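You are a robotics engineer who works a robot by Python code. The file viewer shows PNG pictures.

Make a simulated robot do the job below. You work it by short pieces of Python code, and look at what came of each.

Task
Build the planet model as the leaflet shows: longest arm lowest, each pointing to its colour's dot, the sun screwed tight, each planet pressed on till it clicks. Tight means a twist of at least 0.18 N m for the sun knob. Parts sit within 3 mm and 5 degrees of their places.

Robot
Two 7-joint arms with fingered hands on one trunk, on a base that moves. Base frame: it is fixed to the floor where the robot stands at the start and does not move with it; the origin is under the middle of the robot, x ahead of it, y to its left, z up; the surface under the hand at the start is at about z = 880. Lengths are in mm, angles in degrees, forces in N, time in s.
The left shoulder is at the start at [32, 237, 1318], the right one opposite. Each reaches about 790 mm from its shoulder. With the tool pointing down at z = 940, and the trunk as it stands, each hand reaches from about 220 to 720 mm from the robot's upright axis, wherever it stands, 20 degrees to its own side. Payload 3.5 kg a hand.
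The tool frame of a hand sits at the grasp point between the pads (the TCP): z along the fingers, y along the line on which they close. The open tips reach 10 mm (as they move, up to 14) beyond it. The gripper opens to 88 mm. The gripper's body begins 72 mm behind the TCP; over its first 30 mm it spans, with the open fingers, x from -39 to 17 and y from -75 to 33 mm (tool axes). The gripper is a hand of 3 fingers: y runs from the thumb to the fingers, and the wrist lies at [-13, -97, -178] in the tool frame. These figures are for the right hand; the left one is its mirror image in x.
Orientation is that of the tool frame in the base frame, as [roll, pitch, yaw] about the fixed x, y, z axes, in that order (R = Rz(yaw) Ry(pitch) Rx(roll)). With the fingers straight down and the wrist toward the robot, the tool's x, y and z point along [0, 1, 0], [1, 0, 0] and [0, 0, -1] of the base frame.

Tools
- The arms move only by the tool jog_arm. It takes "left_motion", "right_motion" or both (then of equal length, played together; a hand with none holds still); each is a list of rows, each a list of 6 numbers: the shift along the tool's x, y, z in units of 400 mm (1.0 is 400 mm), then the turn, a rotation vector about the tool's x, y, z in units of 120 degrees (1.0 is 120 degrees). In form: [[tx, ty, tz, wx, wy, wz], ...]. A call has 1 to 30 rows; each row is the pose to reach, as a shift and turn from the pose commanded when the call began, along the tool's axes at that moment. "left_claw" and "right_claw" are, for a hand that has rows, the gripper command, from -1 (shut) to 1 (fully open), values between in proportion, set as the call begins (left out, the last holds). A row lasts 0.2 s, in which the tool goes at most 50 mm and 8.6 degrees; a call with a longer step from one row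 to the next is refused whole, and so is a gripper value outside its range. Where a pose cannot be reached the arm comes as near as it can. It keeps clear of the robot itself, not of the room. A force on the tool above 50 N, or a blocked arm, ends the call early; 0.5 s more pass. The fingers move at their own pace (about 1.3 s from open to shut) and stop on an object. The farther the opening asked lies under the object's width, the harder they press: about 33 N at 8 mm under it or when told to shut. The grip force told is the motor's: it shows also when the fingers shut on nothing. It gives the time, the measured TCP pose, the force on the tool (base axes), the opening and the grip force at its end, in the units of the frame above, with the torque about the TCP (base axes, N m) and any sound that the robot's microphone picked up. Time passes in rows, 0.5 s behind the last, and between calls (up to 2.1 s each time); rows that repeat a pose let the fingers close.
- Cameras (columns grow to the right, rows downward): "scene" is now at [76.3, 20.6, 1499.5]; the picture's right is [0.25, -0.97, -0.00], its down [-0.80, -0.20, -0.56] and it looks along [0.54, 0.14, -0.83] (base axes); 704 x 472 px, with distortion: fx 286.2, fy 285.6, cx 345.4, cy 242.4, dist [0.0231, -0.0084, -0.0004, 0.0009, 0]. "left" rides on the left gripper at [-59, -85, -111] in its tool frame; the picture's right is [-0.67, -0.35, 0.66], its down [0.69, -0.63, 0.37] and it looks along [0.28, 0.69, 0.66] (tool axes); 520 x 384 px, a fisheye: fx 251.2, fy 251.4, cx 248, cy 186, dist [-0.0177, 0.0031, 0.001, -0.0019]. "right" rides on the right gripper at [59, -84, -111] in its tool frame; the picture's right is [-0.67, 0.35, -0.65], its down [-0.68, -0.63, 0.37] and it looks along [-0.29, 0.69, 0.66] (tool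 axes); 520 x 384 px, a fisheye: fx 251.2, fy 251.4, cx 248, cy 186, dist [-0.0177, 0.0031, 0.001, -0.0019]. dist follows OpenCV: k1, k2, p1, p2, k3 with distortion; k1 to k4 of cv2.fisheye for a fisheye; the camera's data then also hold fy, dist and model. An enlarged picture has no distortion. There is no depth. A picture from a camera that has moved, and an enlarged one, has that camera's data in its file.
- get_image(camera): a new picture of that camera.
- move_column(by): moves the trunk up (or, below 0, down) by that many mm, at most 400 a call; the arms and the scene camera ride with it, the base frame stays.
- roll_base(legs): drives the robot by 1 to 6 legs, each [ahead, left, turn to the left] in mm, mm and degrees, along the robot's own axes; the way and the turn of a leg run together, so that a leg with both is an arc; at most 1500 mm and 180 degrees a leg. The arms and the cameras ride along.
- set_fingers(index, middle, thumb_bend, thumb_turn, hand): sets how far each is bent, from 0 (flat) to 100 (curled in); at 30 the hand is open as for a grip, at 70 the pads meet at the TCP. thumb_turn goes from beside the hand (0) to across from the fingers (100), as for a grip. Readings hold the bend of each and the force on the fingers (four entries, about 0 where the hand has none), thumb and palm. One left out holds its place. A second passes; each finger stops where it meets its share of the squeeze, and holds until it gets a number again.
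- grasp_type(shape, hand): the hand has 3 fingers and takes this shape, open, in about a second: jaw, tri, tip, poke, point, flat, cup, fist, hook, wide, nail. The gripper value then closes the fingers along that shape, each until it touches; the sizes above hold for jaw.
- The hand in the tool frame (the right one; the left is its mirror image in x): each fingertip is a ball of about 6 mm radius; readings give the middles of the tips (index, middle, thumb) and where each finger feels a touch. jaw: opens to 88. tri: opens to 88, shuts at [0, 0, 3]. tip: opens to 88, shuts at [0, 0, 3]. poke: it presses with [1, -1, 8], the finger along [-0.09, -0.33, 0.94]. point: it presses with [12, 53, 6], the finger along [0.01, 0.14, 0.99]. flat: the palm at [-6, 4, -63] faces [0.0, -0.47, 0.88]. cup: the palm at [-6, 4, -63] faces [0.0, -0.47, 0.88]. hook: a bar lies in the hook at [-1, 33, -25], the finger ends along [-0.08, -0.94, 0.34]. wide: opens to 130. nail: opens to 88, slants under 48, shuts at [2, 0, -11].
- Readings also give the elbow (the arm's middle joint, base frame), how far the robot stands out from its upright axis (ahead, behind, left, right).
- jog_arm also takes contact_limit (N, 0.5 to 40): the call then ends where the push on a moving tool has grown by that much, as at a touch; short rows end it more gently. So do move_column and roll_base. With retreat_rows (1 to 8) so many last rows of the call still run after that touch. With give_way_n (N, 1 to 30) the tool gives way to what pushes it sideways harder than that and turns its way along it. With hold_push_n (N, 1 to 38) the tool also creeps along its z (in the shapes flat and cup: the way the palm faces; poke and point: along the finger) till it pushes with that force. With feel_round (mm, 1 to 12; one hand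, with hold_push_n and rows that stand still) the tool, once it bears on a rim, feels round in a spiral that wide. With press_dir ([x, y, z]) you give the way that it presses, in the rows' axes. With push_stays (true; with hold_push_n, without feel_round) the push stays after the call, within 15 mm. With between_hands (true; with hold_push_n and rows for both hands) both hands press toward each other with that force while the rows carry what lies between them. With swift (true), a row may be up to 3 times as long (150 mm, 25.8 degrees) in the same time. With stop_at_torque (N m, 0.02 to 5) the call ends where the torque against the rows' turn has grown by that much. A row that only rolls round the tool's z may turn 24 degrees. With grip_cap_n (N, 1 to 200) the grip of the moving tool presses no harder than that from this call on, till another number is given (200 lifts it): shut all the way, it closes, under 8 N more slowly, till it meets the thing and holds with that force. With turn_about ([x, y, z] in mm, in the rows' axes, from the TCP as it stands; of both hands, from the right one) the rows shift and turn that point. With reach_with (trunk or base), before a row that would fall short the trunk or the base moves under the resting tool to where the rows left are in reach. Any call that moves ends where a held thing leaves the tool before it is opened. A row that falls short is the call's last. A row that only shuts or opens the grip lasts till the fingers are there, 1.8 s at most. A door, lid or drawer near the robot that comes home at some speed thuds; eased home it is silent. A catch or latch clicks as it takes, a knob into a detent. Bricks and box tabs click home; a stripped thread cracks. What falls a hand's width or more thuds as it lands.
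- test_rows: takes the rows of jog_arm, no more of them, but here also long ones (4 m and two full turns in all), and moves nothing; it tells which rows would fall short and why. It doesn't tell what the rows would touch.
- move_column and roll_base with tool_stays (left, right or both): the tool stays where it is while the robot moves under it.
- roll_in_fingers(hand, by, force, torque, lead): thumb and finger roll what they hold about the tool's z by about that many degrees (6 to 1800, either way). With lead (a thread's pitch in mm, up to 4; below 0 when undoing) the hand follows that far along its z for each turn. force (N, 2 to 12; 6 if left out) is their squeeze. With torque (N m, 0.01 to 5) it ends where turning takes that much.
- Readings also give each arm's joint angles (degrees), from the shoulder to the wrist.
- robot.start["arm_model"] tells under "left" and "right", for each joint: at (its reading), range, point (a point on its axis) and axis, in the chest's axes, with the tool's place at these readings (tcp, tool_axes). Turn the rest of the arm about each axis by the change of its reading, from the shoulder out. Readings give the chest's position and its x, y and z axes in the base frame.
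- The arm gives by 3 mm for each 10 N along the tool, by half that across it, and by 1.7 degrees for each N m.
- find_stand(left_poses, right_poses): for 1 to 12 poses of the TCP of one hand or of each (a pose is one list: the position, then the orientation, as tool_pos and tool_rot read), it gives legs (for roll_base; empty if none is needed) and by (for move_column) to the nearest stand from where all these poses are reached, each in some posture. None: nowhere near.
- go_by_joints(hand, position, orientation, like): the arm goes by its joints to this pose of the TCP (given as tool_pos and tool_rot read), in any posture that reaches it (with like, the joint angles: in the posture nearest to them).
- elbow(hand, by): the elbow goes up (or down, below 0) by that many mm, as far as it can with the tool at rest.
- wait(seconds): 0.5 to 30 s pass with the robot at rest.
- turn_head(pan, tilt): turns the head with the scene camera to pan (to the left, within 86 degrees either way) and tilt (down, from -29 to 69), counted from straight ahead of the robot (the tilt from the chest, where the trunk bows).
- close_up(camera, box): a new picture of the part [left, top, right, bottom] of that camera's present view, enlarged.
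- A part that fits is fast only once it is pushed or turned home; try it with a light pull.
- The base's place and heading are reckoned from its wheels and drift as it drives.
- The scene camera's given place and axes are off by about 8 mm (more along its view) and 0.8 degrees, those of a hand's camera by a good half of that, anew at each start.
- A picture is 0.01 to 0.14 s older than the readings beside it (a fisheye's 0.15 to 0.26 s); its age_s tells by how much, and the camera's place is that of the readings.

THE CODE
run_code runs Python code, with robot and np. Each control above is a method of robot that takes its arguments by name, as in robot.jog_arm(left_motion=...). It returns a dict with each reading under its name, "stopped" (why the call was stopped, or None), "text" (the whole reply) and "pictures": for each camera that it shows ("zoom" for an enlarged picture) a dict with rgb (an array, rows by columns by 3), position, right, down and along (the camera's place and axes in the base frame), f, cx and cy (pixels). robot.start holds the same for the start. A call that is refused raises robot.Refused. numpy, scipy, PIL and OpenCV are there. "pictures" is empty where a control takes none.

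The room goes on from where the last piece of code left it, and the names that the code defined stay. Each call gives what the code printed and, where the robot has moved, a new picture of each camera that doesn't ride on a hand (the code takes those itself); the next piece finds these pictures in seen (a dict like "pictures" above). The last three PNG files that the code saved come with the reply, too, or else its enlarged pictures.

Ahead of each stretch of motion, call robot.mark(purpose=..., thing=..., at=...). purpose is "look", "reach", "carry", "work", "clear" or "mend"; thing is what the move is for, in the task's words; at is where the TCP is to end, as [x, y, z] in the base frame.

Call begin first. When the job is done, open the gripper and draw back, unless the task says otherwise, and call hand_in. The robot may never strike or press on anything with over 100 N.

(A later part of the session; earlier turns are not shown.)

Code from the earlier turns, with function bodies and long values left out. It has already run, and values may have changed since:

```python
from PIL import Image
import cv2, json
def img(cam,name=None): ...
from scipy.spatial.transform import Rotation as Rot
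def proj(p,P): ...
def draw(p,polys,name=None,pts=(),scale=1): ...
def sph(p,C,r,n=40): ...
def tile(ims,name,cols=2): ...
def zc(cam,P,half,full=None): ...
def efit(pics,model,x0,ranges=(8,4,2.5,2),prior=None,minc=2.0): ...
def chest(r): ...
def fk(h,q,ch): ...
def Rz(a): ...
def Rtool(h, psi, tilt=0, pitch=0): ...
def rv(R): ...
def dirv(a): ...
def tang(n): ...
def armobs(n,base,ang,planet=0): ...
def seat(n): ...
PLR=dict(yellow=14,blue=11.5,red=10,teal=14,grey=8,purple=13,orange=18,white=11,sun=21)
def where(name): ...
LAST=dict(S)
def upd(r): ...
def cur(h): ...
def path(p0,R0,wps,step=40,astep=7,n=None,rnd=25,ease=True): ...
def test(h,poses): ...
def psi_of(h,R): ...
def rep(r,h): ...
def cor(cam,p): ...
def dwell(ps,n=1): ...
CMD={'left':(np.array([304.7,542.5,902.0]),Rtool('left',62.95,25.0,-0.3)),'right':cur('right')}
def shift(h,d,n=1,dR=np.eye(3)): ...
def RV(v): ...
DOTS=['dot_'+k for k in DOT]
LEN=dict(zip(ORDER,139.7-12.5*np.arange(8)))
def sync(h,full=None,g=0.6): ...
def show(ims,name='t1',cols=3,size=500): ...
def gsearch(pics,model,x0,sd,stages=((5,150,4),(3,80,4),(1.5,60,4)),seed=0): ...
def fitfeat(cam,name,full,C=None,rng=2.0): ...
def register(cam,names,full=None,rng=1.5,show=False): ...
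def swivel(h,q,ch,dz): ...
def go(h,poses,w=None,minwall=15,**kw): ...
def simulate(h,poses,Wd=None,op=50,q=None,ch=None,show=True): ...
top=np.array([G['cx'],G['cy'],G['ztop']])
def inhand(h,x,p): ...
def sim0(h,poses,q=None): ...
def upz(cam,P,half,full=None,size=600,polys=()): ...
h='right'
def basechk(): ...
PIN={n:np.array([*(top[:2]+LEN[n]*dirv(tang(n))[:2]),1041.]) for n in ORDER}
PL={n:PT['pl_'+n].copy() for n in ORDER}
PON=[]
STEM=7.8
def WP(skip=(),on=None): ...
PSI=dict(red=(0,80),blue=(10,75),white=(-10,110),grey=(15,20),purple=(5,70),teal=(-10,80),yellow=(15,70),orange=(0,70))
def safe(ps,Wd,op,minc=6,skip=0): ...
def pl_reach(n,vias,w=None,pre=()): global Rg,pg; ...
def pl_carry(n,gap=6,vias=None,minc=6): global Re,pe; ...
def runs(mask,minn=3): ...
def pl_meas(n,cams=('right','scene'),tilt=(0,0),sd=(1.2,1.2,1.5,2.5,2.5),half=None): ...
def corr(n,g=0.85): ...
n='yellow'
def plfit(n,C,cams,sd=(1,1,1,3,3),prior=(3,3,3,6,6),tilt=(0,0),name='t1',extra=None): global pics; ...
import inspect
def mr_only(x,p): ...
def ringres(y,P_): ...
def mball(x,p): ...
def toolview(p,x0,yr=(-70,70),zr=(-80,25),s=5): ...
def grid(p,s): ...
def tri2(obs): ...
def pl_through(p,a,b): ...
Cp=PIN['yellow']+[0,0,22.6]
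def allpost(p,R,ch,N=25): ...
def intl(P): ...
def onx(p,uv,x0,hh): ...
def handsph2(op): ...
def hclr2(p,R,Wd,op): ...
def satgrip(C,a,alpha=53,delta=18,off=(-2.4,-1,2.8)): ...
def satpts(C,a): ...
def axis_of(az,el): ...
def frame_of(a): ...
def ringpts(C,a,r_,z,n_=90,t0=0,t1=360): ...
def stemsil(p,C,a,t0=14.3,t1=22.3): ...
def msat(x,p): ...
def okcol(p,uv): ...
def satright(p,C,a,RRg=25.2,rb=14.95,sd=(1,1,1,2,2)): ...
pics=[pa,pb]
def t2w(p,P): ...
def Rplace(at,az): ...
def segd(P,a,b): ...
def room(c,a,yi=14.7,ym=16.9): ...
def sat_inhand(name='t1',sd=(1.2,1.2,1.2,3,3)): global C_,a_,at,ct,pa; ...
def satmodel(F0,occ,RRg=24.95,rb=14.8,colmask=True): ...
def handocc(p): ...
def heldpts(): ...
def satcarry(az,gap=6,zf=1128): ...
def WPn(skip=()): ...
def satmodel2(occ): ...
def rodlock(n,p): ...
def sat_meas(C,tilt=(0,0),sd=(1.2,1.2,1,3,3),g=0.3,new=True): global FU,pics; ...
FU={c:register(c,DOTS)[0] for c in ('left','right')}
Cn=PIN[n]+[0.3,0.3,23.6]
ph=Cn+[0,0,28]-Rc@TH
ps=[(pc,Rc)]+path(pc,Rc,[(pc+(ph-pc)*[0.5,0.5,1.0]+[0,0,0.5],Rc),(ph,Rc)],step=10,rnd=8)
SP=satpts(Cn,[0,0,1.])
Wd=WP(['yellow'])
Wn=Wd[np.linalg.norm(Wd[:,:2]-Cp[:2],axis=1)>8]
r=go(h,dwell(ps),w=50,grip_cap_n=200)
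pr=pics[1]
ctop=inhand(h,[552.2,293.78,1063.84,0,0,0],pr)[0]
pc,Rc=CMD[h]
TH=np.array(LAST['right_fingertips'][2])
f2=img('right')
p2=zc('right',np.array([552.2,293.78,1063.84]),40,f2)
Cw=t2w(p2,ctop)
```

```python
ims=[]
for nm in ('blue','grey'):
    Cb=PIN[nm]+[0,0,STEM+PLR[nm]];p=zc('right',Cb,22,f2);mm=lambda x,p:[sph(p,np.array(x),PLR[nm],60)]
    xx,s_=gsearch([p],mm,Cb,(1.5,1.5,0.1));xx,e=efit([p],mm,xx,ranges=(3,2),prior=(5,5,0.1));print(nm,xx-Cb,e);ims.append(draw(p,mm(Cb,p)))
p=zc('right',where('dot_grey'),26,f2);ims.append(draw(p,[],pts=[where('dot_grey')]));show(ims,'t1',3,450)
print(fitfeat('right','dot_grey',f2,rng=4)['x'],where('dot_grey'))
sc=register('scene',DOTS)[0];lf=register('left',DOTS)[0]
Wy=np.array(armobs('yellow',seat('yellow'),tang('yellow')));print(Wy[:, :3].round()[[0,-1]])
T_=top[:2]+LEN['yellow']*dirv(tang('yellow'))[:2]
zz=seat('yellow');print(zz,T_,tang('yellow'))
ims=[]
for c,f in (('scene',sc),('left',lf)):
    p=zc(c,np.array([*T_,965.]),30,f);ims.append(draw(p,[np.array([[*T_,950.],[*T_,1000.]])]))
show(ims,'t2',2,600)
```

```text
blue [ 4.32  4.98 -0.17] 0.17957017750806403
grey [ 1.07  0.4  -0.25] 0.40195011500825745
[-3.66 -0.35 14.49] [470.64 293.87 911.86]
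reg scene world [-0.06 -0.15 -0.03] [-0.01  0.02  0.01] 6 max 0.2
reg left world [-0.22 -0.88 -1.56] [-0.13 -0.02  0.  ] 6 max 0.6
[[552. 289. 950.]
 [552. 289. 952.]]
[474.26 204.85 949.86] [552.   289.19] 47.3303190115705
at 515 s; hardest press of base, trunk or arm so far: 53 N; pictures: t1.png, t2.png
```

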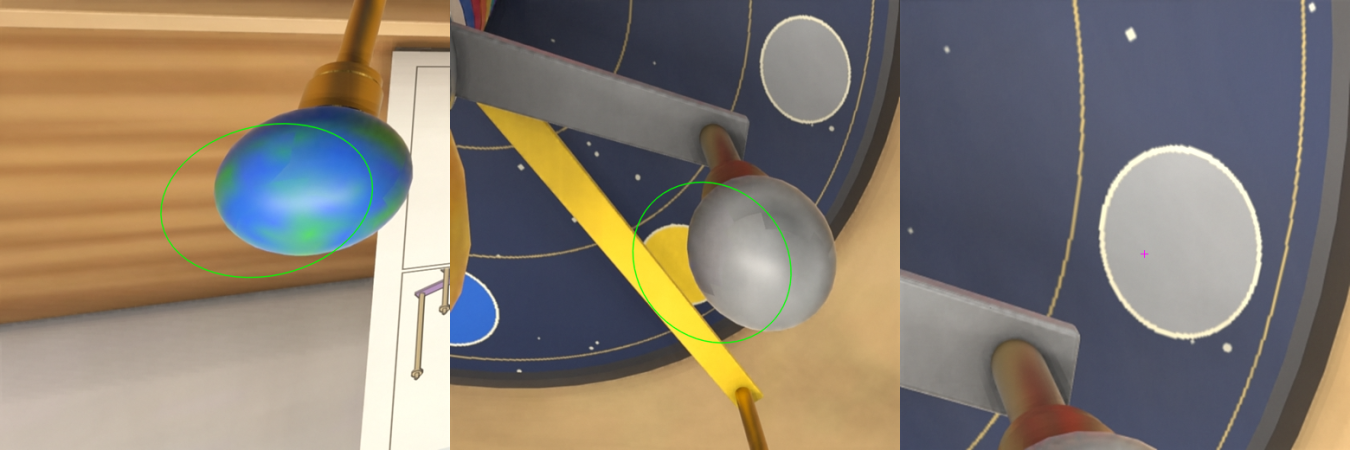

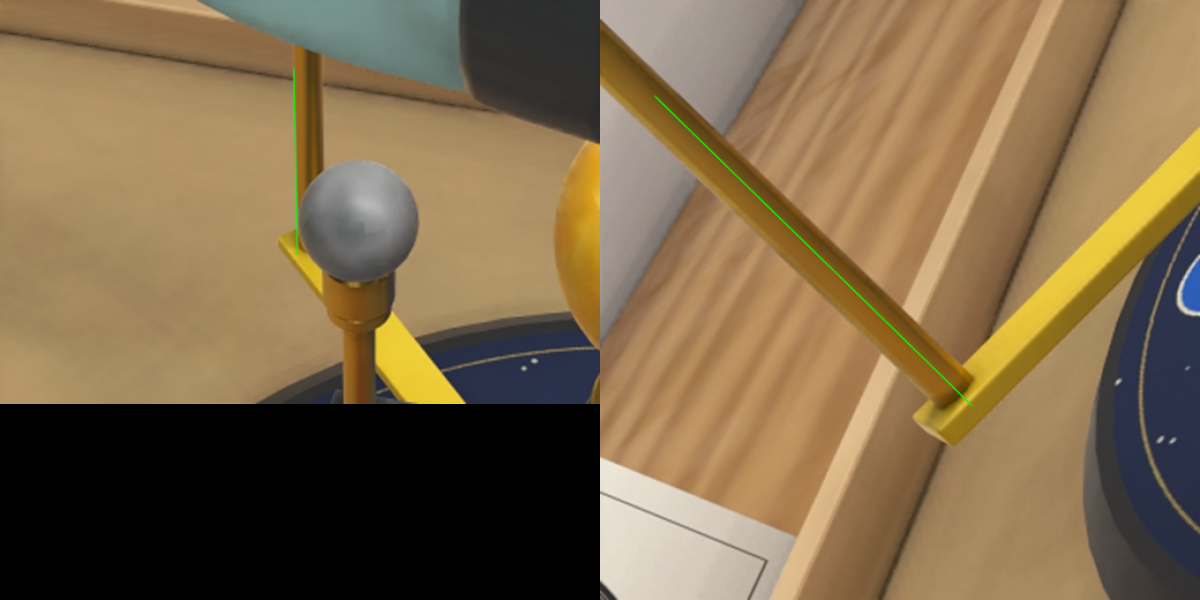

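```python
pc,Rc=CMD[h];d=np.array([0,2.2,0])
ps=[(pc+d*0.7+[0,0,-2.5],Rc),(pc+d+[0,0,-5.5],Rc)]+[(pc+d+[0,0,-z],Rc) for z in (7.5,9,10.5,12,13.5)]
robot.mark(purpose='work',thing='yellow planet',at=[float(v) for v in ps[-2][0].round()])
r=go(h,dwell(ps),contact_limit=7);print('heard' in r['text'],r['right_fingertips'],r.get('right_touch'),r.get('right_mean force'),CMD[h][0]-pc)
FU={c:register(c,DOTS)[0] for c in ('left','right')}
tile([upz(c,PIN[n]+[0,0,20],36,FU[c],700)[0] for c in ('left','right')],'t3',2)
```

```text
t=517.4 right [ 545.   311.1 1057.3] psi/tilt/pitch [108.24 -51.97 -48.73] F [0.4, 0.0, 1.1] T [-0.01, -0.01, -0.01] w 50.9 g 0.0 stop: None
   q [86.1, -2.5, -83.6, 62.4, 67.0, -73.6, -29.3] elbow [339.5, 20.9, 1271.8] wall 307
    ['heard: snap']
   meas-cmd [ 1.18 -0.53  0.25] [-0.04 -0.1   0.21] ff [0.0, 0.0, 0.1, 0.0, 1.7, 0.1]
True [[5.3, 30.9, 3.0], [-9.2, 30.9, 2.7], [-1.5, -33.1, 2.1]] [None, None, [1.9, -28.9, 5.1]] None [  0.    2.2 -13.5]
reg left world [-0.36 -0.71 -1.63] [-0.12 -0.07 -0.03] 7 max 1.1
reg right world [ 2.03 -1.19 -0.  ] [-0.26 -0.25 -0.23] 1 max 0.4
at 517 s; hardest press of base, trunk or arm so far: 53 N; pictures: scene, t3.png
```

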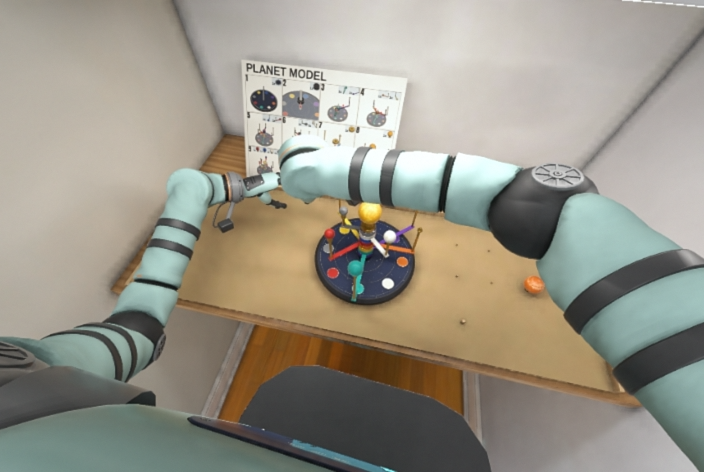

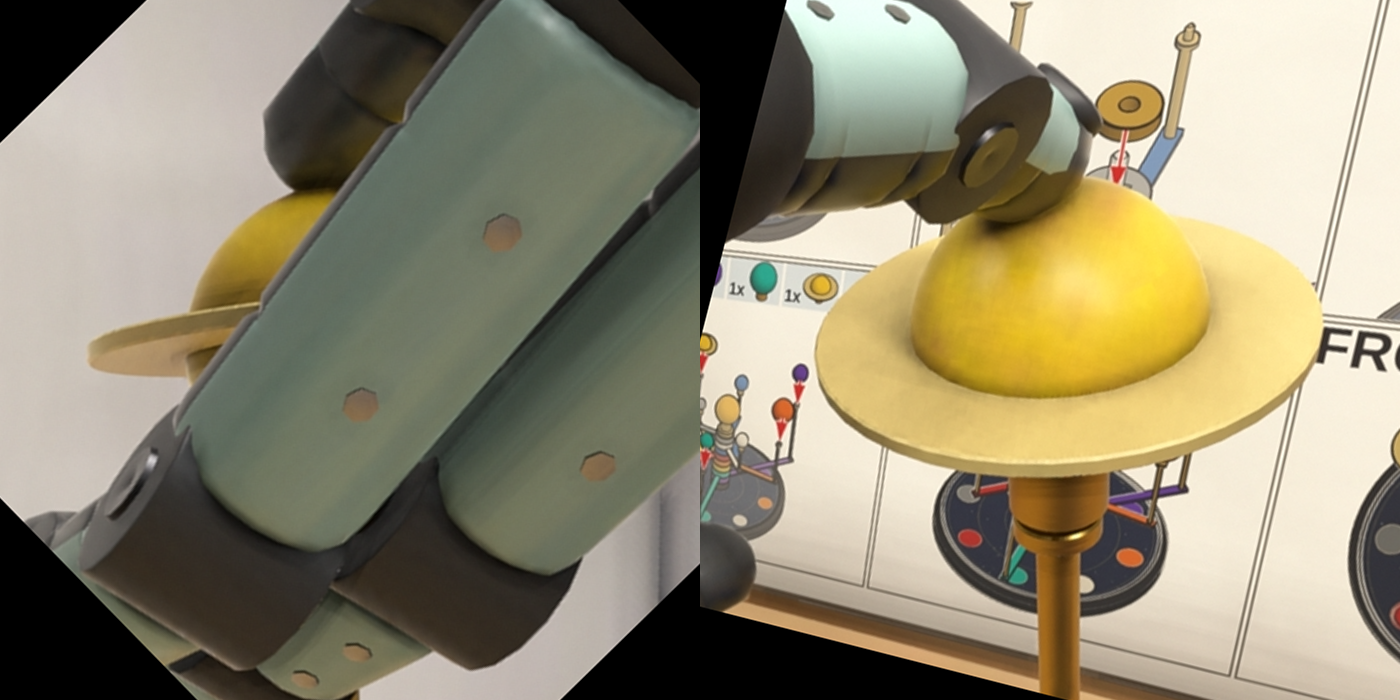

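```python
if 'yellow' not in PON: PON.append('yellow')
sync(h,FU['right'],0.3)
n='orange';POF=np.array([-2.4,-1.0,2.2])
pc,Rc=CMD[h];Wd=WP(['orange']);SP=satpts(PIN['yellow']+[0.5,0.3,22.6],[0,0,1.])
Rm=Rtool(h,45);v=rv(Rm@Rc.T);Ri=lambda t:Rot.from_rotvec(v*t).as_matrix()@Rc
pm=np.array([490,40,1120.])
ps=[(pc+[0,0,5],Rc)]+path(pc+[0,0,5],Rc,[(pc+[-4,2,78],Rc),(np.array([520,190,1150.]),Ri(0.55)),(pm,Rm)],astep=8,rnd=28,step=38)
print(np.degrees(np.linalg.norm(v)),len(ps));q,o=simulate(h,ps,Wd,op=50);print(o.round().T)
print(np.array([hclr2(p,R,np.vstack([SP,Wd]),50)[0] for p,R in ps]).round())
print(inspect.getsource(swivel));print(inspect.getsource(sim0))
ch=chest(LAST)
for dz in (0,-60,-120,-170,-220):
    qs=swivel(h,q,ch,dz) if dz else q
    for a in (-10,0,15,30):
        Rg=Rtool(h,a);pg=PL[n]-Rg@POF;p2=path(pm,Rm,[(np.array([490,-80,1040.]),Rtool(h,a+5)),(pg+[0,0,70],Rg),(pg,Rg)],astep=10,rnd=30,step=38)
        q2,o2=simulate(h,p2,Wd,op=50,q=qs,show=False);print(dz,a,'elbow0',fk(h,qs,ch)[2][3].round(),'wall %.0f margin %.0f clr %.0f'%(o2[:,2].min(),o2[:,1].min(),o2[:,3].min()),fk(h,q2,ch)[2][3].round())
```

```text
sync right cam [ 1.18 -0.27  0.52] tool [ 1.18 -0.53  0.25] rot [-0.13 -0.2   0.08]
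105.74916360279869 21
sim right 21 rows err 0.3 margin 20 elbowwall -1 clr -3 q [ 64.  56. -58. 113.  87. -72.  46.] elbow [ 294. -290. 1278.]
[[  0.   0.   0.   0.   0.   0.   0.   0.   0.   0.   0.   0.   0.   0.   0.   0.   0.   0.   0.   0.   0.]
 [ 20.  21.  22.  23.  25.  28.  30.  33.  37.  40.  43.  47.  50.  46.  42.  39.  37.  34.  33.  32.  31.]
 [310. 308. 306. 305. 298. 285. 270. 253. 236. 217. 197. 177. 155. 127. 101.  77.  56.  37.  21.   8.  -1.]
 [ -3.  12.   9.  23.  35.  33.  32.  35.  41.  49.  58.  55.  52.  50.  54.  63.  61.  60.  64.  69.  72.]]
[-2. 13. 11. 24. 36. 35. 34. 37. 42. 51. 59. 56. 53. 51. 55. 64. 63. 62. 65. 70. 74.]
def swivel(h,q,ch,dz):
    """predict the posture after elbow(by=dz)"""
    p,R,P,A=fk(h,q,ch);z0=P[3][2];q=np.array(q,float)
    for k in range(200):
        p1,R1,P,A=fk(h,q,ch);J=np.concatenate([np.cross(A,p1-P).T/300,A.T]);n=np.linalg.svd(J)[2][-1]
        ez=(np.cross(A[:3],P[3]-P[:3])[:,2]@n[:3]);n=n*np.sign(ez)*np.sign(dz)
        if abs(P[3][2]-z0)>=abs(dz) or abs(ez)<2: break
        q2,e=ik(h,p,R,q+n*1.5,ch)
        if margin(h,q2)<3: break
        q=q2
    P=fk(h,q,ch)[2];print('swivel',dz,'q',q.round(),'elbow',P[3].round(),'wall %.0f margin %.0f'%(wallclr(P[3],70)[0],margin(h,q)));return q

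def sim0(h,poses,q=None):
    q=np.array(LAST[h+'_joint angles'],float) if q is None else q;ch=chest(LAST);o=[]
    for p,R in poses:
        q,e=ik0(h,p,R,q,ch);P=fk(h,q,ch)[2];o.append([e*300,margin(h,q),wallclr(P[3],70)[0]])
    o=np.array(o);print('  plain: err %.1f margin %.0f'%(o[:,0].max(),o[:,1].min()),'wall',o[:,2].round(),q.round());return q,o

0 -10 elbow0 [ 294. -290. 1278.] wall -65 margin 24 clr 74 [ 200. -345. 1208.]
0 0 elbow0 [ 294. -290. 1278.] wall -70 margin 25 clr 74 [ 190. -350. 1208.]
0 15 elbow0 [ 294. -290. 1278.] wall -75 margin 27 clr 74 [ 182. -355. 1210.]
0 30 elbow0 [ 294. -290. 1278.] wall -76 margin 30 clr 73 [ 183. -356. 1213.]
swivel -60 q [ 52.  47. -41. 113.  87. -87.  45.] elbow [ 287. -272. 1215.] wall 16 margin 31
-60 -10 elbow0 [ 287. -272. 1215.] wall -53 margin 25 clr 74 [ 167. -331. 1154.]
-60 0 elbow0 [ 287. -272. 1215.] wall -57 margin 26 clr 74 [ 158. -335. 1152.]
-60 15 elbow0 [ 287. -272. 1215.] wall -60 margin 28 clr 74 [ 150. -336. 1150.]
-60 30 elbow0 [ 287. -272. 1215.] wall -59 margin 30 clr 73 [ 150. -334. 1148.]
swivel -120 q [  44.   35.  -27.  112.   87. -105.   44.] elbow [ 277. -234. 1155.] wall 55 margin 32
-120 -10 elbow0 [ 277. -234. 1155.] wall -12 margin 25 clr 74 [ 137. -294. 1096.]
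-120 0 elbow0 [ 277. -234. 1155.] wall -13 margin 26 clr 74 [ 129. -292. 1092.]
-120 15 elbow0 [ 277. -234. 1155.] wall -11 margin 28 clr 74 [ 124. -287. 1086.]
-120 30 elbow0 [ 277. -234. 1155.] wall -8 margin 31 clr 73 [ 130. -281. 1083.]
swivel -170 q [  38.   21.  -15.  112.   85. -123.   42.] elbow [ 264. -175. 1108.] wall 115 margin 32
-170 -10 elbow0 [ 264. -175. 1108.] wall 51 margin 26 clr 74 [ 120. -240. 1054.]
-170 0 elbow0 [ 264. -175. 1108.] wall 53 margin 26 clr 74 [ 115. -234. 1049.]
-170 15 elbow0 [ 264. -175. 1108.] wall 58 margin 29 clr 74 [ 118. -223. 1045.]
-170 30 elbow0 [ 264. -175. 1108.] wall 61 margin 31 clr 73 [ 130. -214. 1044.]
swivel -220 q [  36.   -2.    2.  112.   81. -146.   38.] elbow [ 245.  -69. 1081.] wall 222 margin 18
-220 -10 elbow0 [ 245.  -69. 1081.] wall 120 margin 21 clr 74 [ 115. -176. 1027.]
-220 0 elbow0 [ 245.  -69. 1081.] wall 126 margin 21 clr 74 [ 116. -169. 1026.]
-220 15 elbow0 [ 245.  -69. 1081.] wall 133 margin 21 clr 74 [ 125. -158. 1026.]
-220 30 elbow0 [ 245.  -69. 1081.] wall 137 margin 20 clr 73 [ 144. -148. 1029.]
at 517 s; hardest press of base, trunk or arm so far: 53 N; pictures: none, as the robot has not moved
```

```python
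print(LAST['clock'],CMD[h][0],n,PON)
pc,Rc=CMD[h];Wd=WP(['orange']);SP=satpts(PIN['yellow']+[0.5,0.3,22.6],[0,0,1.]);ch=chest(LAST)
Rm=Rtool(h,70);v=rv(Rm@Rc.T);Ri=lambda t:Rot.from_rotvec(v*t).as_matrix()@Rc
pm=np.array([515,150,1135.])
ps=[(pc+[0,0,5],Rc)]+path(pc+[0,0,5],Rc,[(pc+[-4,2,78],Rc),(np.array([528,225,1148.]),Ri(0.55)),(pm,Rm)],astep=8,rnd=28,step=36)
print(np.degrees(np.linalg.norm(v)),len(ps));q,o=simulate(h,ps,Wd,op=50);print(o.round().T);sim0(h,ps)
print(np.array([hclr2(p,R,np.vstack([SP,Wd]),50)[0] for p,R in ps]).round())
for dz in (-140,-170,-200):
    qs=swivel(h,q,ch,dz)
    for a in (0,15,30):
        Rg=Rtool(h,a);pg=PL[n]-Rg@POF;p2=path(pm,Rm,[(np.array([500,20,1115.]),Rtool(h,0.45*70+0.55*a)),(np.array([490,-130,1020.]),Rtool(h,a+3)),(pg+[0,0,62],Rg),(pg,Rg)],astep=10,rnd=30,step=38)
        q2,o2=simulate(h,p2,Wd,op=50,q=qs,show=False);print('  ',dz,a,len(p2),'wall %.0f margin %.0f clr %.0f'%(o2[:,2].min(),o2[:,1].min(),o2[:,3].min()),fk(h,q2,ch)[2][3].round())
```

```text
517.4 [ 544.17  311.51 1057.17] orange ['red', 'blue', 'white', 'grey', 'purple', 'teal', 'yellow']
88.66224197321873 18
sim right 18 rows err 0.2 margin 20 elbowwall 96 clr -3 q [ 73.  36. -58.  91. 103. -73.  15.] elbow [ 349. -190. 1274.]
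[[  0.   0.   0.   0.   0.   0.   0.   0.   0.   0.   0.   0.   0.   0.   0.   0.   0.   0.]
 [ 20.  21.  22.  23.  25.  28.  30.  33.  36.  39.  43.  46.  49.  51.  54.  55.  54.  53.]
 [310. 308. 306. 305. 298. 285. 270. 254. 236. 218. 199. 180. 162. 144. 129. 115. 104.  96.]
 [ -3.  12.   9.  24.  36.  34.  34.  37.  42.  49.  58.  58.  53.  49.  48.  48.  49.  50.]]
  plain: err 0.2 margin 20 wall [310. 308. 306. 304. 298. 285. 270. 254. 236. 218. 199. 180. 162. 144. 129. 115. 104.  96.] [ 72.  36. -58.  90. 103. -73.  15.]
[-2. 13. 11. 25. 37. 36. 36. 39. 44. 51. 59. 59. 54. 51. 50. 50. 51. 52.]
swivel -140 q [  50.   -1.   -8.   89.   85. -129.   18.] elbow [ 296.  -52. 1134.] wall 236 margin 22
   -140 0 15 wall 104 margin 23 clr 52 [ 114. -190. 1031.]
   -140 15 15 wall 114 margin 23 clr 52 [ 122. -175. 1029.]
   -140 30 15 wall 120 margin 23 clr 53 [ 139. -164. 1031.]
swivel -170 q [  50.   -8.   -1.   89.   81. -137.   17.] elbow [ 285.  -20. 1131.] wall 269 margin 15
   -170 0 15 wall 125 margin 16 clr 52 [ 115. -171. 1026.]
   -170 15 15 wall 136 margin 16 clr 52 [ 126. -156. 1026.]
   -170 30 15 wall 142 margin 16 clr 53 [ 145. -145. 1029.]
swivel -200 q [  50.   -8.   -1.   89.   81. -137.   17.] elbow [ 285.  -20. 1131.] wall 269 margin 15
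   -200 0 15 wall 125 margin 16 clr 52 [ 115. -171. 1026.]
   -200 15 15 wall 136 margin 16 clr 52 [ 126. -156. 1026.]
   -200 30 15 wall 142 margin 16 clr 53 [ 145. -145. 1029.]
at 517 s; hardest press of base, trunk or arm so far: 53 N; pictures: none, as the robot has not moved
```

```python
t=test(h,ps);assert 'every row' in t['text']
robot.mark(purpose='clear',thing='yellow planet',at=[float(v) for v in pm])
r=go(h,ps);assert not r['stopped']
print(swivel(h,np.array(LAST['right_joint angles'],float),chest(LAST),-120))
pg=PL[n]-Rtool(h,10)@POF
robot.mark(purpose='reach',thing='orange planet',at=[float(v) for v in pg.round()])
dz=float(np.clip(1140-LAST['right_elbow'][2],-150,0));print('by',dz)
r=upd(robot.elbow(hand='right',by=round(dz)));rep(r,h)
FU={c:register(c,DOTS)[0] for c in ('left','scene')}
tile([upz(c,PIN['yellow']+[0,0,14],32,FU[c],700)[0] for c in ('left','scene')],'t3',2)
```

```text
test: every row is in reach
right fingertips at the last pose, as now bent (base frame): [[519.0, 181.0, 1132.0], [534.0, 176.0, 1132.0], [503.0, 119.0, 1133.0]]
t=522.0 right [ 515.3  150.5 1133.8] psi/tilt/pitch [69.8  0.  -0.1] F [-0.3, 0.3, 0.1] T [-0.01, -0.01, 0.01] w 49.1 g 0.1 stop: None
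   q [75.8, 37.9, -63.2, 91.3, 103.8, -68.7, 15.0] elbow [347.4, -194.7, 1290.0] wall 92
   meas-cmd [ 0.3  0.5 -1.2] [-0.09  0.03 -0.2 ] ff [0.0, 0.0, 0.1, 0.0, 0.1, 0.0]
swivel -120 q [  56.   17.  -28.   90.   92. -107.   20.] elbow [ 324. -129. 1170.] wall 158 margin 40
[  55.62   16.74  -27.66   90.3    92.44 -107.03   20.03]
by -150.0
t=523.5 right [ 515.1  150.9 1133.3] psi/tilt/pitch [69.7  0.1 -0.1] F [-0.2, 0.2, 0.0] T [0.02, -0.01, 0.01] w 49.2 g 0.1 stop: None
   q [51.0, 3.1, -12.7, 90.0, 87.0, -124.8, 20.1] elbow [302.3, -71.8, 1137.2] wall 216
reg left world [ 0.21 -0.29 -2.07] [-0.05  0.04 -0.05] 6 max 2.0
reg scene world [-0.07 -0.04 -0.04] [-0.01  0.    0.01] 6 max 0.2
at 523 s; hardest press of base, trunk or arm so far: 53 N; pictures: scene, t3.png
```

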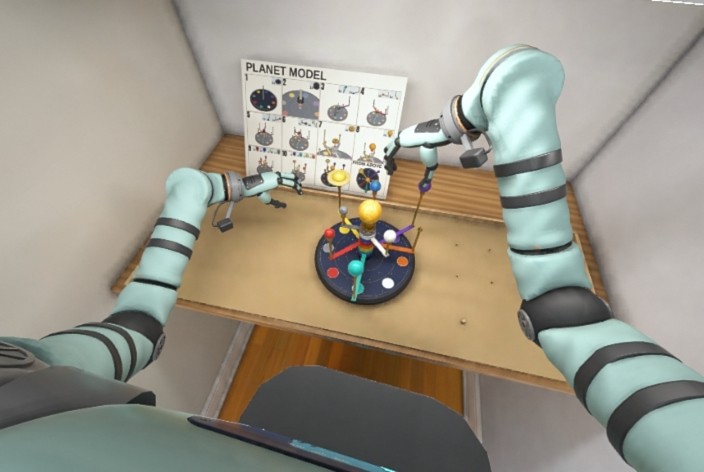

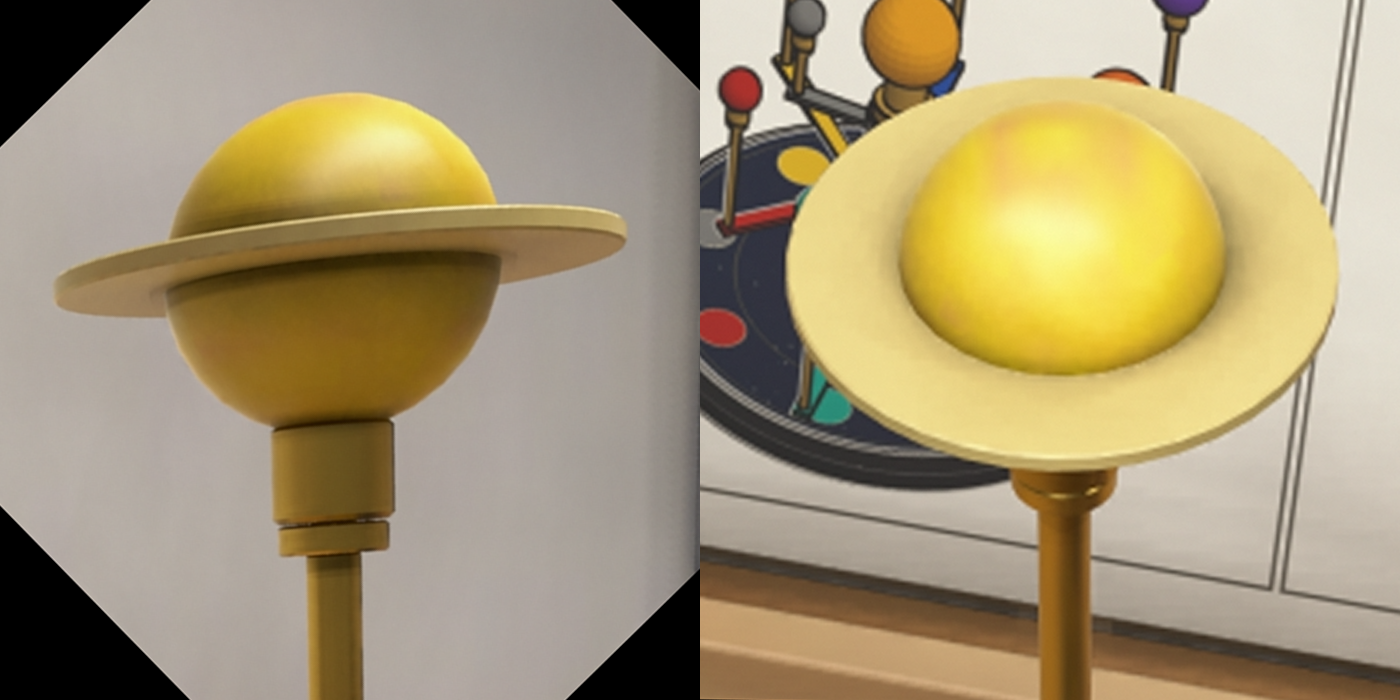

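```python
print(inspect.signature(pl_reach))
a=10;PSI['orange']=(a,60)
Rg=Rtool(h,a);pg=PL[n]-Rg@POF;Wd=WP(['orange'])
p2=path(*CMD[h],[(np.array([502,20,1115.]),Rtool(h,0.45*70+0.55*a)),(np.array([492,-135,1020.]),Rtool(h,a+2)),(pg+[0,0,62],Rg),(pg+[0,0,32],Rg)],astep=8,rnd=28,step=36)
assert safe(p2,Wd,50)
print([round(float(hclr2(p,R,np.array([[*PL[n],PLR[n]]]),51)[0])) for p,R in p2])
robot.mark(purpose='reach',thing='orange planet',at=[float(v) for v in pg.round()])
r=go(h,dwell(p2),w=51);assert not r['stopped']
FU={c:register(c,DOTS)[0] for c in ('right','scene')};sync(h,FU[h],0.5)
x=plfit(n,PL[n],[(c,FU[c]) for c in ('right','scene')],sd=(1,1,.5,3,3));print(x[:3]-PL[n])
print('in hand',inhand(h,[*x[:5],0],cor(h,FU[h]))[0],'record',CMD[h][1].T@(PL[n]-CMD[h][0]))
```

```text
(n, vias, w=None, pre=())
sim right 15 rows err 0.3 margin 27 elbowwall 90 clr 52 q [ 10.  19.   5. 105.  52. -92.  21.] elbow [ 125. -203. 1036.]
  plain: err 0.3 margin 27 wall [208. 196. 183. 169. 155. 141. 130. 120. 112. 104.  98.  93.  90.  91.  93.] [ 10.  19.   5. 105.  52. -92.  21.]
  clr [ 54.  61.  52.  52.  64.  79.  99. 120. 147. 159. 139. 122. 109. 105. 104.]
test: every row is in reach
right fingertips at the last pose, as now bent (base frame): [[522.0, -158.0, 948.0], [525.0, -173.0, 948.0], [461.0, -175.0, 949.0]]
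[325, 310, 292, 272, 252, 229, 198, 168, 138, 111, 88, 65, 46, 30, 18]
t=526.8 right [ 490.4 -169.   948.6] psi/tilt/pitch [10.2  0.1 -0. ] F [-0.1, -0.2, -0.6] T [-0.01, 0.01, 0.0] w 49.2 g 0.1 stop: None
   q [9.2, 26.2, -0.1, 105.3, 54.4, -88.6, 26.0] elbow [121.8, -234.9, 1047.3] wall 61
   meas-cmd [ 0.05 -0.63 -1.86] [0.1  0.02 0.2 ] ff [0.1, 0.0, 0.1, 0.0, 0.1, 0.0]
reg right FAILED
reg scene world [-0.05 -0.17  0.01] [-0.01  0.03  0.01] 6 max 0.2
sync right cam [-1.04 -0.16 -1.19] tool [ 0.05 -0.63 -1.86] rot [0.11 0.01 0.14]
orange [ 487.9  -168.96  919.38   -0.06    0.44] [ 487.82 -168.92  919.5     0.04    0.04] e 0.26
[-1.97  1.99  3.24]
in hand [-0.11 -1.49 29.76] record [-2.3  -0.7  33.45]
at 527 s; hardest press of base, trunk or arm so far: 53 N; pictures: scene, t1.png
```

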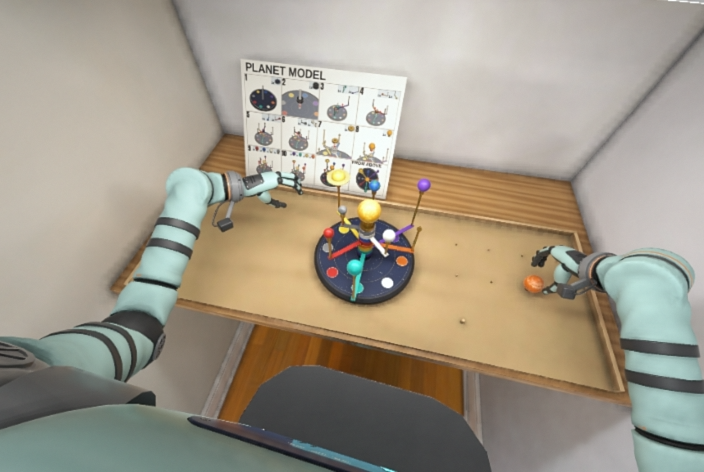

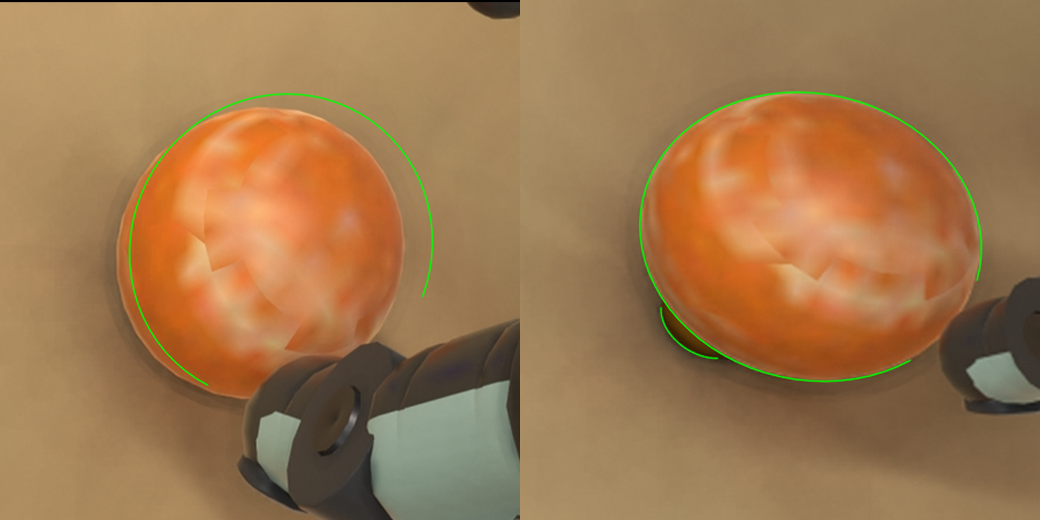

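```python
def ball_in_hand(n,C,name='t1'):
    p=zc('right',C,PLR[n]+16,FU['right']);K={}
    def m(x,p):
        S=sph(p,np.array(x),PLR[n],90)
        if not K: K[0]=runs(okcol(p,proj(p,S)))
        return [S[k] for k in K[0]]
    for k in range(2):
        K.clear();m(C,p);x,s_=gsearch([p],m,C,(2.5,2.5,2.5) if k==0 else (.7,.7,.7));C,e=efit([p],m,x,ranges=(3,2),prior=(5,5,5))
    c=inhand(h,[*C,0,0,0],p)[0];print('ball',C,'e %.2f'%e,'in hand',c);Image.fromarray(draw(p,m(C,p),scale=1.2)).save(name+'.png');return c
c=ball_in_hand(n,PL[n],'t2')
pc,Rc=CMD[h];crec=Rc.T@(PL[n]-pc);cc=0.5*c+0.5*crec;print(c,crec)
pg=pc+Rc@(cc-POF);ps=path(pc,Rc,[(pg,Rc)],step=12)
assert safe(ps,WP([n]),49)
r=go(h,dwell(ps),contact_limit=4)
FU={c:register(c,DOTS)[0] for c in ('right','scene')};sync(h,FU[h],0.5)
CT=ball_in_hand(n,PL[n]);print('record',CMD[h][1].T@(PL[n]-CMD[h][0]),'corr',corr(n,0.7))
```

```text
ball [ 491.51 -170.21  908.53] e 0.27 in hand [-2.06  1.91 40.72]
[-2.06  1.91 40.72] [-2.3  -0.7  33.45]
sim right 4 rows err 0.2 margin 40 elbowwall 64 clr 104 q [  8.  25.  -2. 100.  50. -81.  21.] elbow [ 117. -226. 1042.]
  plain: err 0.2 margin 40 wall [64. 67. 69. 70.] [  8.  25.  -2. 100.  50. -81.  21.]
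  clr [104. 104. 104. 104.]
test: every row is in reach
right fingertips at the last pose, as now bent (base frame): [[521.0, -157.0, 913.0], [524.0, -172.0, 913.0], [460.0, -173.0, 914.0]]
t=528.5 right [ 491.9 -167.5  916.6] psi/tilt/pitch [10.2  0.1 -0. ] F [-0.5, -0.3, 0.2] T [-0.01, 0.03, -0.01] w 49.2 g 0.0 stop: None
   q [8.2, 25.0, -1.7, 100.5, 50.5, -81.2, 21.6] elbow [118.5, -233.7, 1044.6] wall 62
   meas-cmd [0.28 0.52 1.78] [0.04 0.01 0.13] ff [0.0, 0.0, 0.1, 0.1, 0.0, 0.1]
reg right FAILED
reg scene world [-0.06 -0.12  0.  ] [-0.01  0.02  0.01] 6 max 0.2
sync right cam [0.88 1.32 1.31] tool [0.28 0.52 1.78] rot [ 0.07 -0.04  0.08]
ball [ 492.31 -170.05  914.35] e 0.21 in hand [-3.23 -0.82  1.83]
record [-2.94 -2.69 -0.68] corr [-0.17 -0.56  0.79]
at 529 s; hardest press of base, trunk or arm so far: 53 N; pictures: scene, t2.png, t1.png
```

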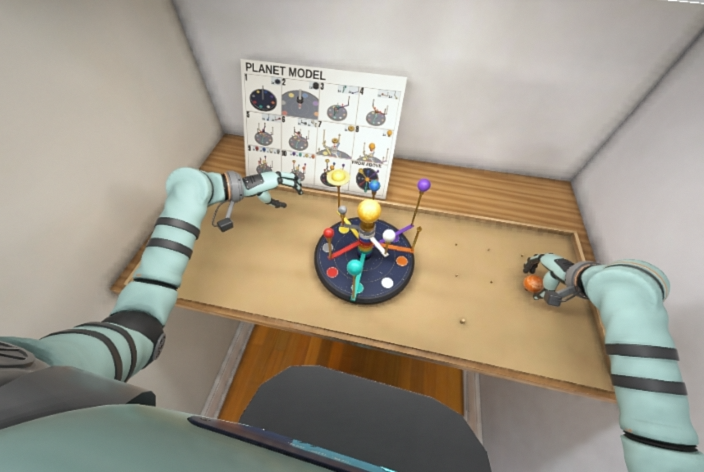

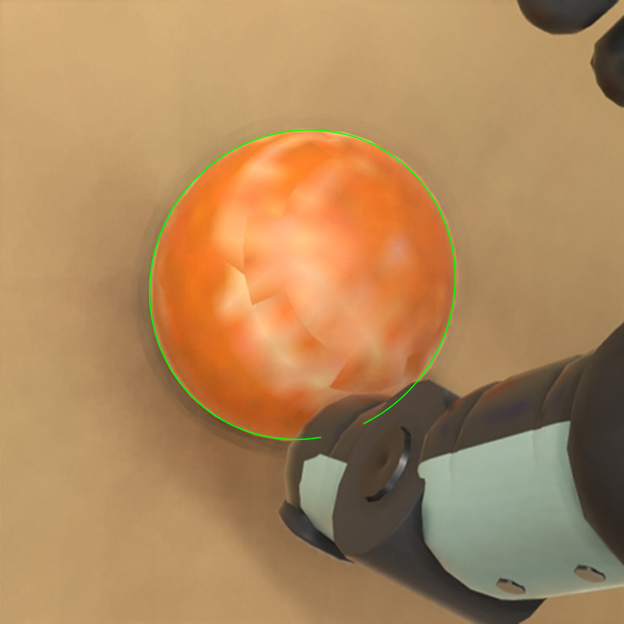

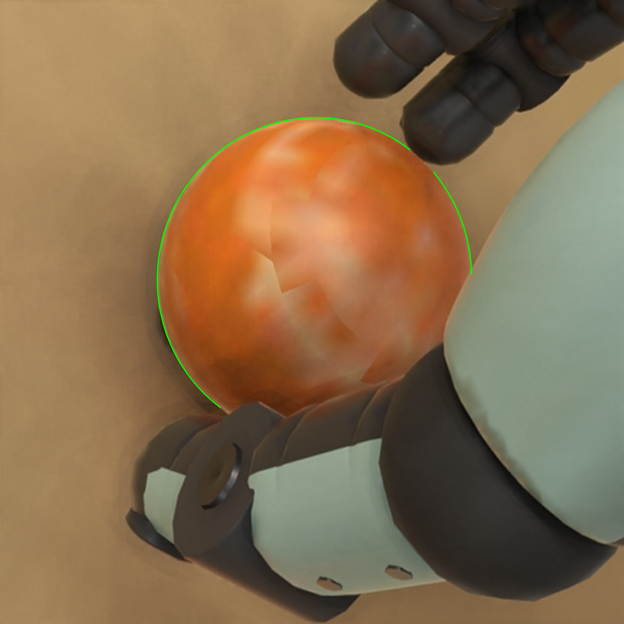

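```python
d=corr(n,0.7);d[2]*=0.6
r=go(h,dwell(shift(h,d),6),w=0,grip_cap_n=12);print(r[h+'_fingertips'],r.get(h+'_touch'),r.get(h+'_mean force'))
FU={c:register(c,DOTS)[0] for c in ('right','scene')};sync(h,FU[h],0.5)
c=ball_in_hand(n,PL[n]);print('record',CMD[h][1].T@(PL[n]-CMD[h][0]))
pb=zc('scene',PL[n],36,FU['scene']);Image.fromarray(draw(pb,[sph(pb,PL[n],PLR[n],72)])).save('t2.png')
```

```text
t=530.7 right [ 491.9 -167.4  916.6] psi/tilt/pitch [10.2  0.1 -0. ] F [0.4, 0.2, -0.5] T [0.02, -0.01, 0.01] w 28.7 g 8.5 stop: None
   q [8.1, 25.0, -1.7, 100.5, 50.5, -81.2, 21.6] elbow [118.5, -233.7, 1044.6] wall 62
   meas-cmd [0.15 0.7  0.55] [0.01 0.03 0.09] ff [4.3, 3.4, 0.0, 0.0, 7.1, 0.1]
[[4.6, 19.2, 2.4], [-10.1, 19.5, 2.8], [1.0, -23.1, 3.2]] [[4.2, 16.2, 2.0], [-7.8, 17.7, 2.4], [-0.6, -19.5, 1.5]] [-0.19, -0.26, -0.09]
reg right FAILED
reg scene world [-0.05 -0.12  0.  ] [-0.01  0.02  0.01] 6 max 0.2
sync right cam [0.76 1.43 0.08] tool [0.15 0.7  0.55] rot [ 0.05 -0.03  0.04]
ball [ 493.1  -170.63  918.65] e 0.20 in hand [-3.99 -0.18 -2.47]
record [-2.92 -2.76 -0.06]
at 531 s; hardest press of base, trunk or arm so far: 53 N; pictures: scene, t1.png, t2.png
```

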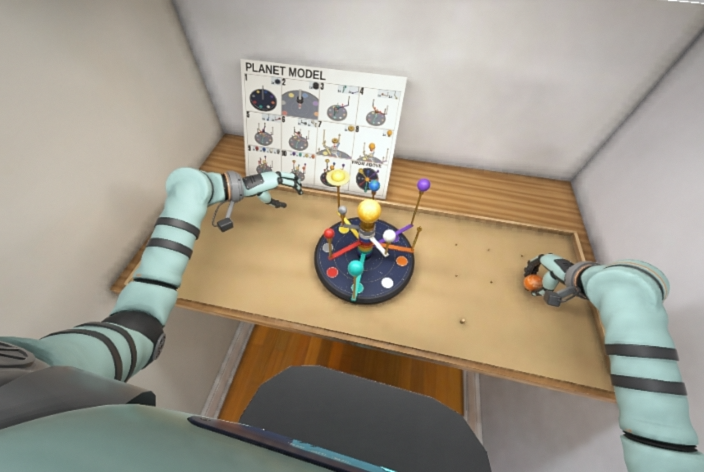

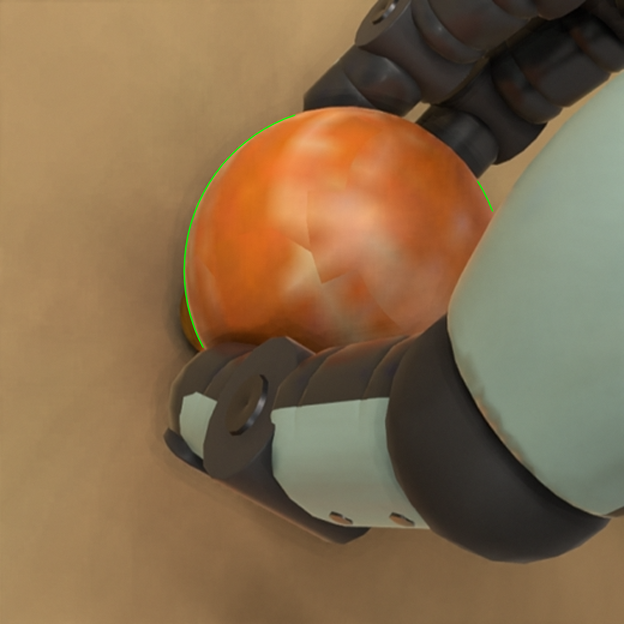

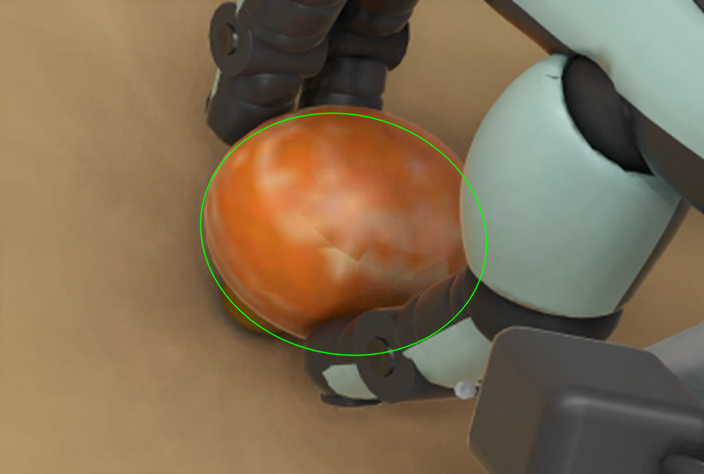

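```python
PO=np.array([-3.3,-1.0,-0.3])
def v_or(pc,pe):
    Rc=CMD[h][1];D=PSI[n][1]-psi_of(h,Rc)[0]
    return [(pc+[0,0,62],Rc),(np.array([488,-55,1030.]),Rz(0.12*D)@Rc),(np.array([pe[0]+2,45,1100.]),Rz(0.65*D)@Rc),(np.array([pe[0],pe[1]-8,1108.]),Rz(0.97*D)@Rc)]
r=pl_carry(n,gap=6,vias=v_or);print(r[h+'_fingertips'],r.get(h+'_touch'))
FU={c:register(c,DOTS)[0] for c in ('left','right','scene')}
tile([upz(c,PIN[n]+[0,0,20],34,FU[c],600)[0] for c in ('left','right','scene')],'t3',3)
```

```text
held [253. 252. 251. 250. 237. 209. 178. 145. 115.  89.  69.  56.  42.  33.  23.   8.   5.]
sim right 17 rows err 0.2 margin 28 elbowwall 60 clr 27 q [  37.   11.  -18.  105.   81. -118.   26.] elbow [ 257. -127. 1088.]
  plain: err 0.2 margin 28 wall [ 68.  67.  64.  60.  61.  70.  82.  96. 105. 112. 120. 129. 139. 148. 157. 163. 163.] [  37.   11.  -18.  105.   81. -118.   26.]
  clr [105. 105. 105. 105. 116. 142. 170. 142. 112.  84.  61.  49.  43.  43.  40.  30.  27.]
test: every row is in reach
right fingertips at the last pose, as now bent (base frame): [[482.0, 125.0, 1078.0], [495.0, 117.0, 1078.0], [464.0, 86.0, 1078.0]]
t=534.6 right [ 476.4  102.7 1081.9] psi/tilt/pitch [60.  -0.3  0.2] F [0.1, 0.6, -1.1] T [0.03, -0.01, 0.0] w 27.8 g 8.4 stop: None
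   q [37.8, 14.3, -20.8, 106.7, 82.4, -115.3, 27.4] elbow [263.8, -142.8, 1093.6] wall 147
   meas-cmd [ 0.73 -2.83 -0.52] [-0.07 -0.43  0.  ] ff [4.1, 3.4, 0.0, 0.0, 6.9, 0.0]
[[4.9, 18.7, 2.3], [-9.4, 20.5, 3.9], [0.4, -22.3, 3.2]] [[3.8, 16.4, 2.2], [-8.0, 17.3, 1.8], [-1.3, -18.6, 2.1]]
  drop dot_greyreg left world [-0.49 -0.66 -2.33] [-0.11 -0.05 -0.12] 5 max 1.2
reg right world [-2.03  0.78 -0.13] [-0.08 -0.18  0.09] 5 max 2.0
reg scene world [-0.11 -0.11 -0.02] [-0.02  0.02  0.01] 6 max 0.3
at 535 s; hardest press of base, trunk or arm so far: 53 N; pictures: scene, t3.png
```

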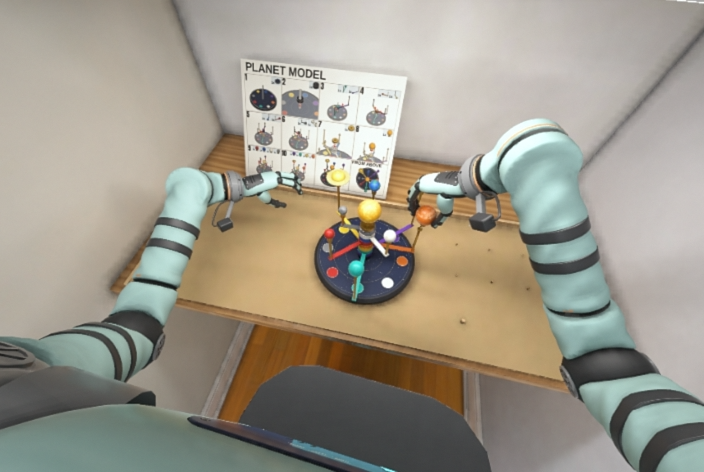

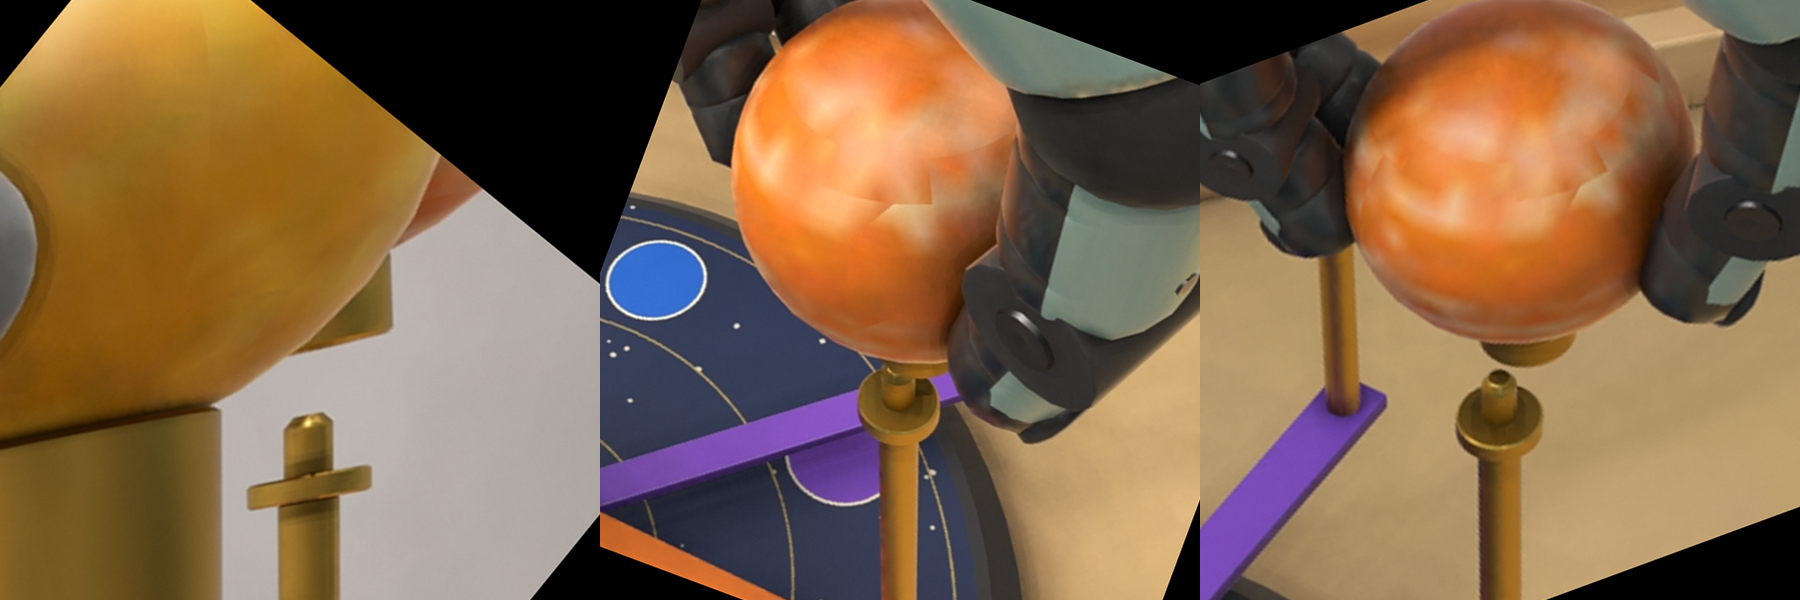

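```python
x=pl_meas(n,sd=(1.5,1.5,2,3,3))
a=RV([x[3],x[4],0])[:,2];print('B-pin',x[:3]-a*(PLR[n]+STEM)-PIN[n],'C-pin',x[:3]-PIN[n])
```

```text
reg right world [-2.01  0.78 -0.11] [-0.08 -0.19  0.09] 5 max 1.9
reg scene world [-0.11 -0.11 -0.03] [-0.02  0.02  0.01] 6 max 0.2
sync right cam [-0.87 -1.82 -1.72] tool [ 0.73 -2.83 -0.52] rot [-0.12 -0.22 -0.05]
orange [ 478.19  101.29 1083.15   -2.38    1.75] [ 478.31  101.41 1083.32   -2.94    2.88] e 0.23
centre [ 0.28 -1.6  41.36] bottom [-1.07 -2.97 14.68] tilt [-2.94  2.88] in tool [-4.04 -1.63 -1.26]
pinlock right [0.32 0.27 0.27] e 0.21
orange [ 477.82  101.15 1083.21   -2.42    0.92] [ 477.93  101.09 1083.21   -2.24    1.65] e 0.28
centre [-0.1  -1.92 41.25] bottom [-0.87 -2.97 14.53] tilt [-2.24  1.65] in tool [-3.87 -2.1  -1.15]
B-pin [-0.87 -2.97 14.53] C-pin [-0.1  -1.92 41.25]
at 535 s; hardest press of base, trunk or arm so far: 53 N; pictures: t1.png
```

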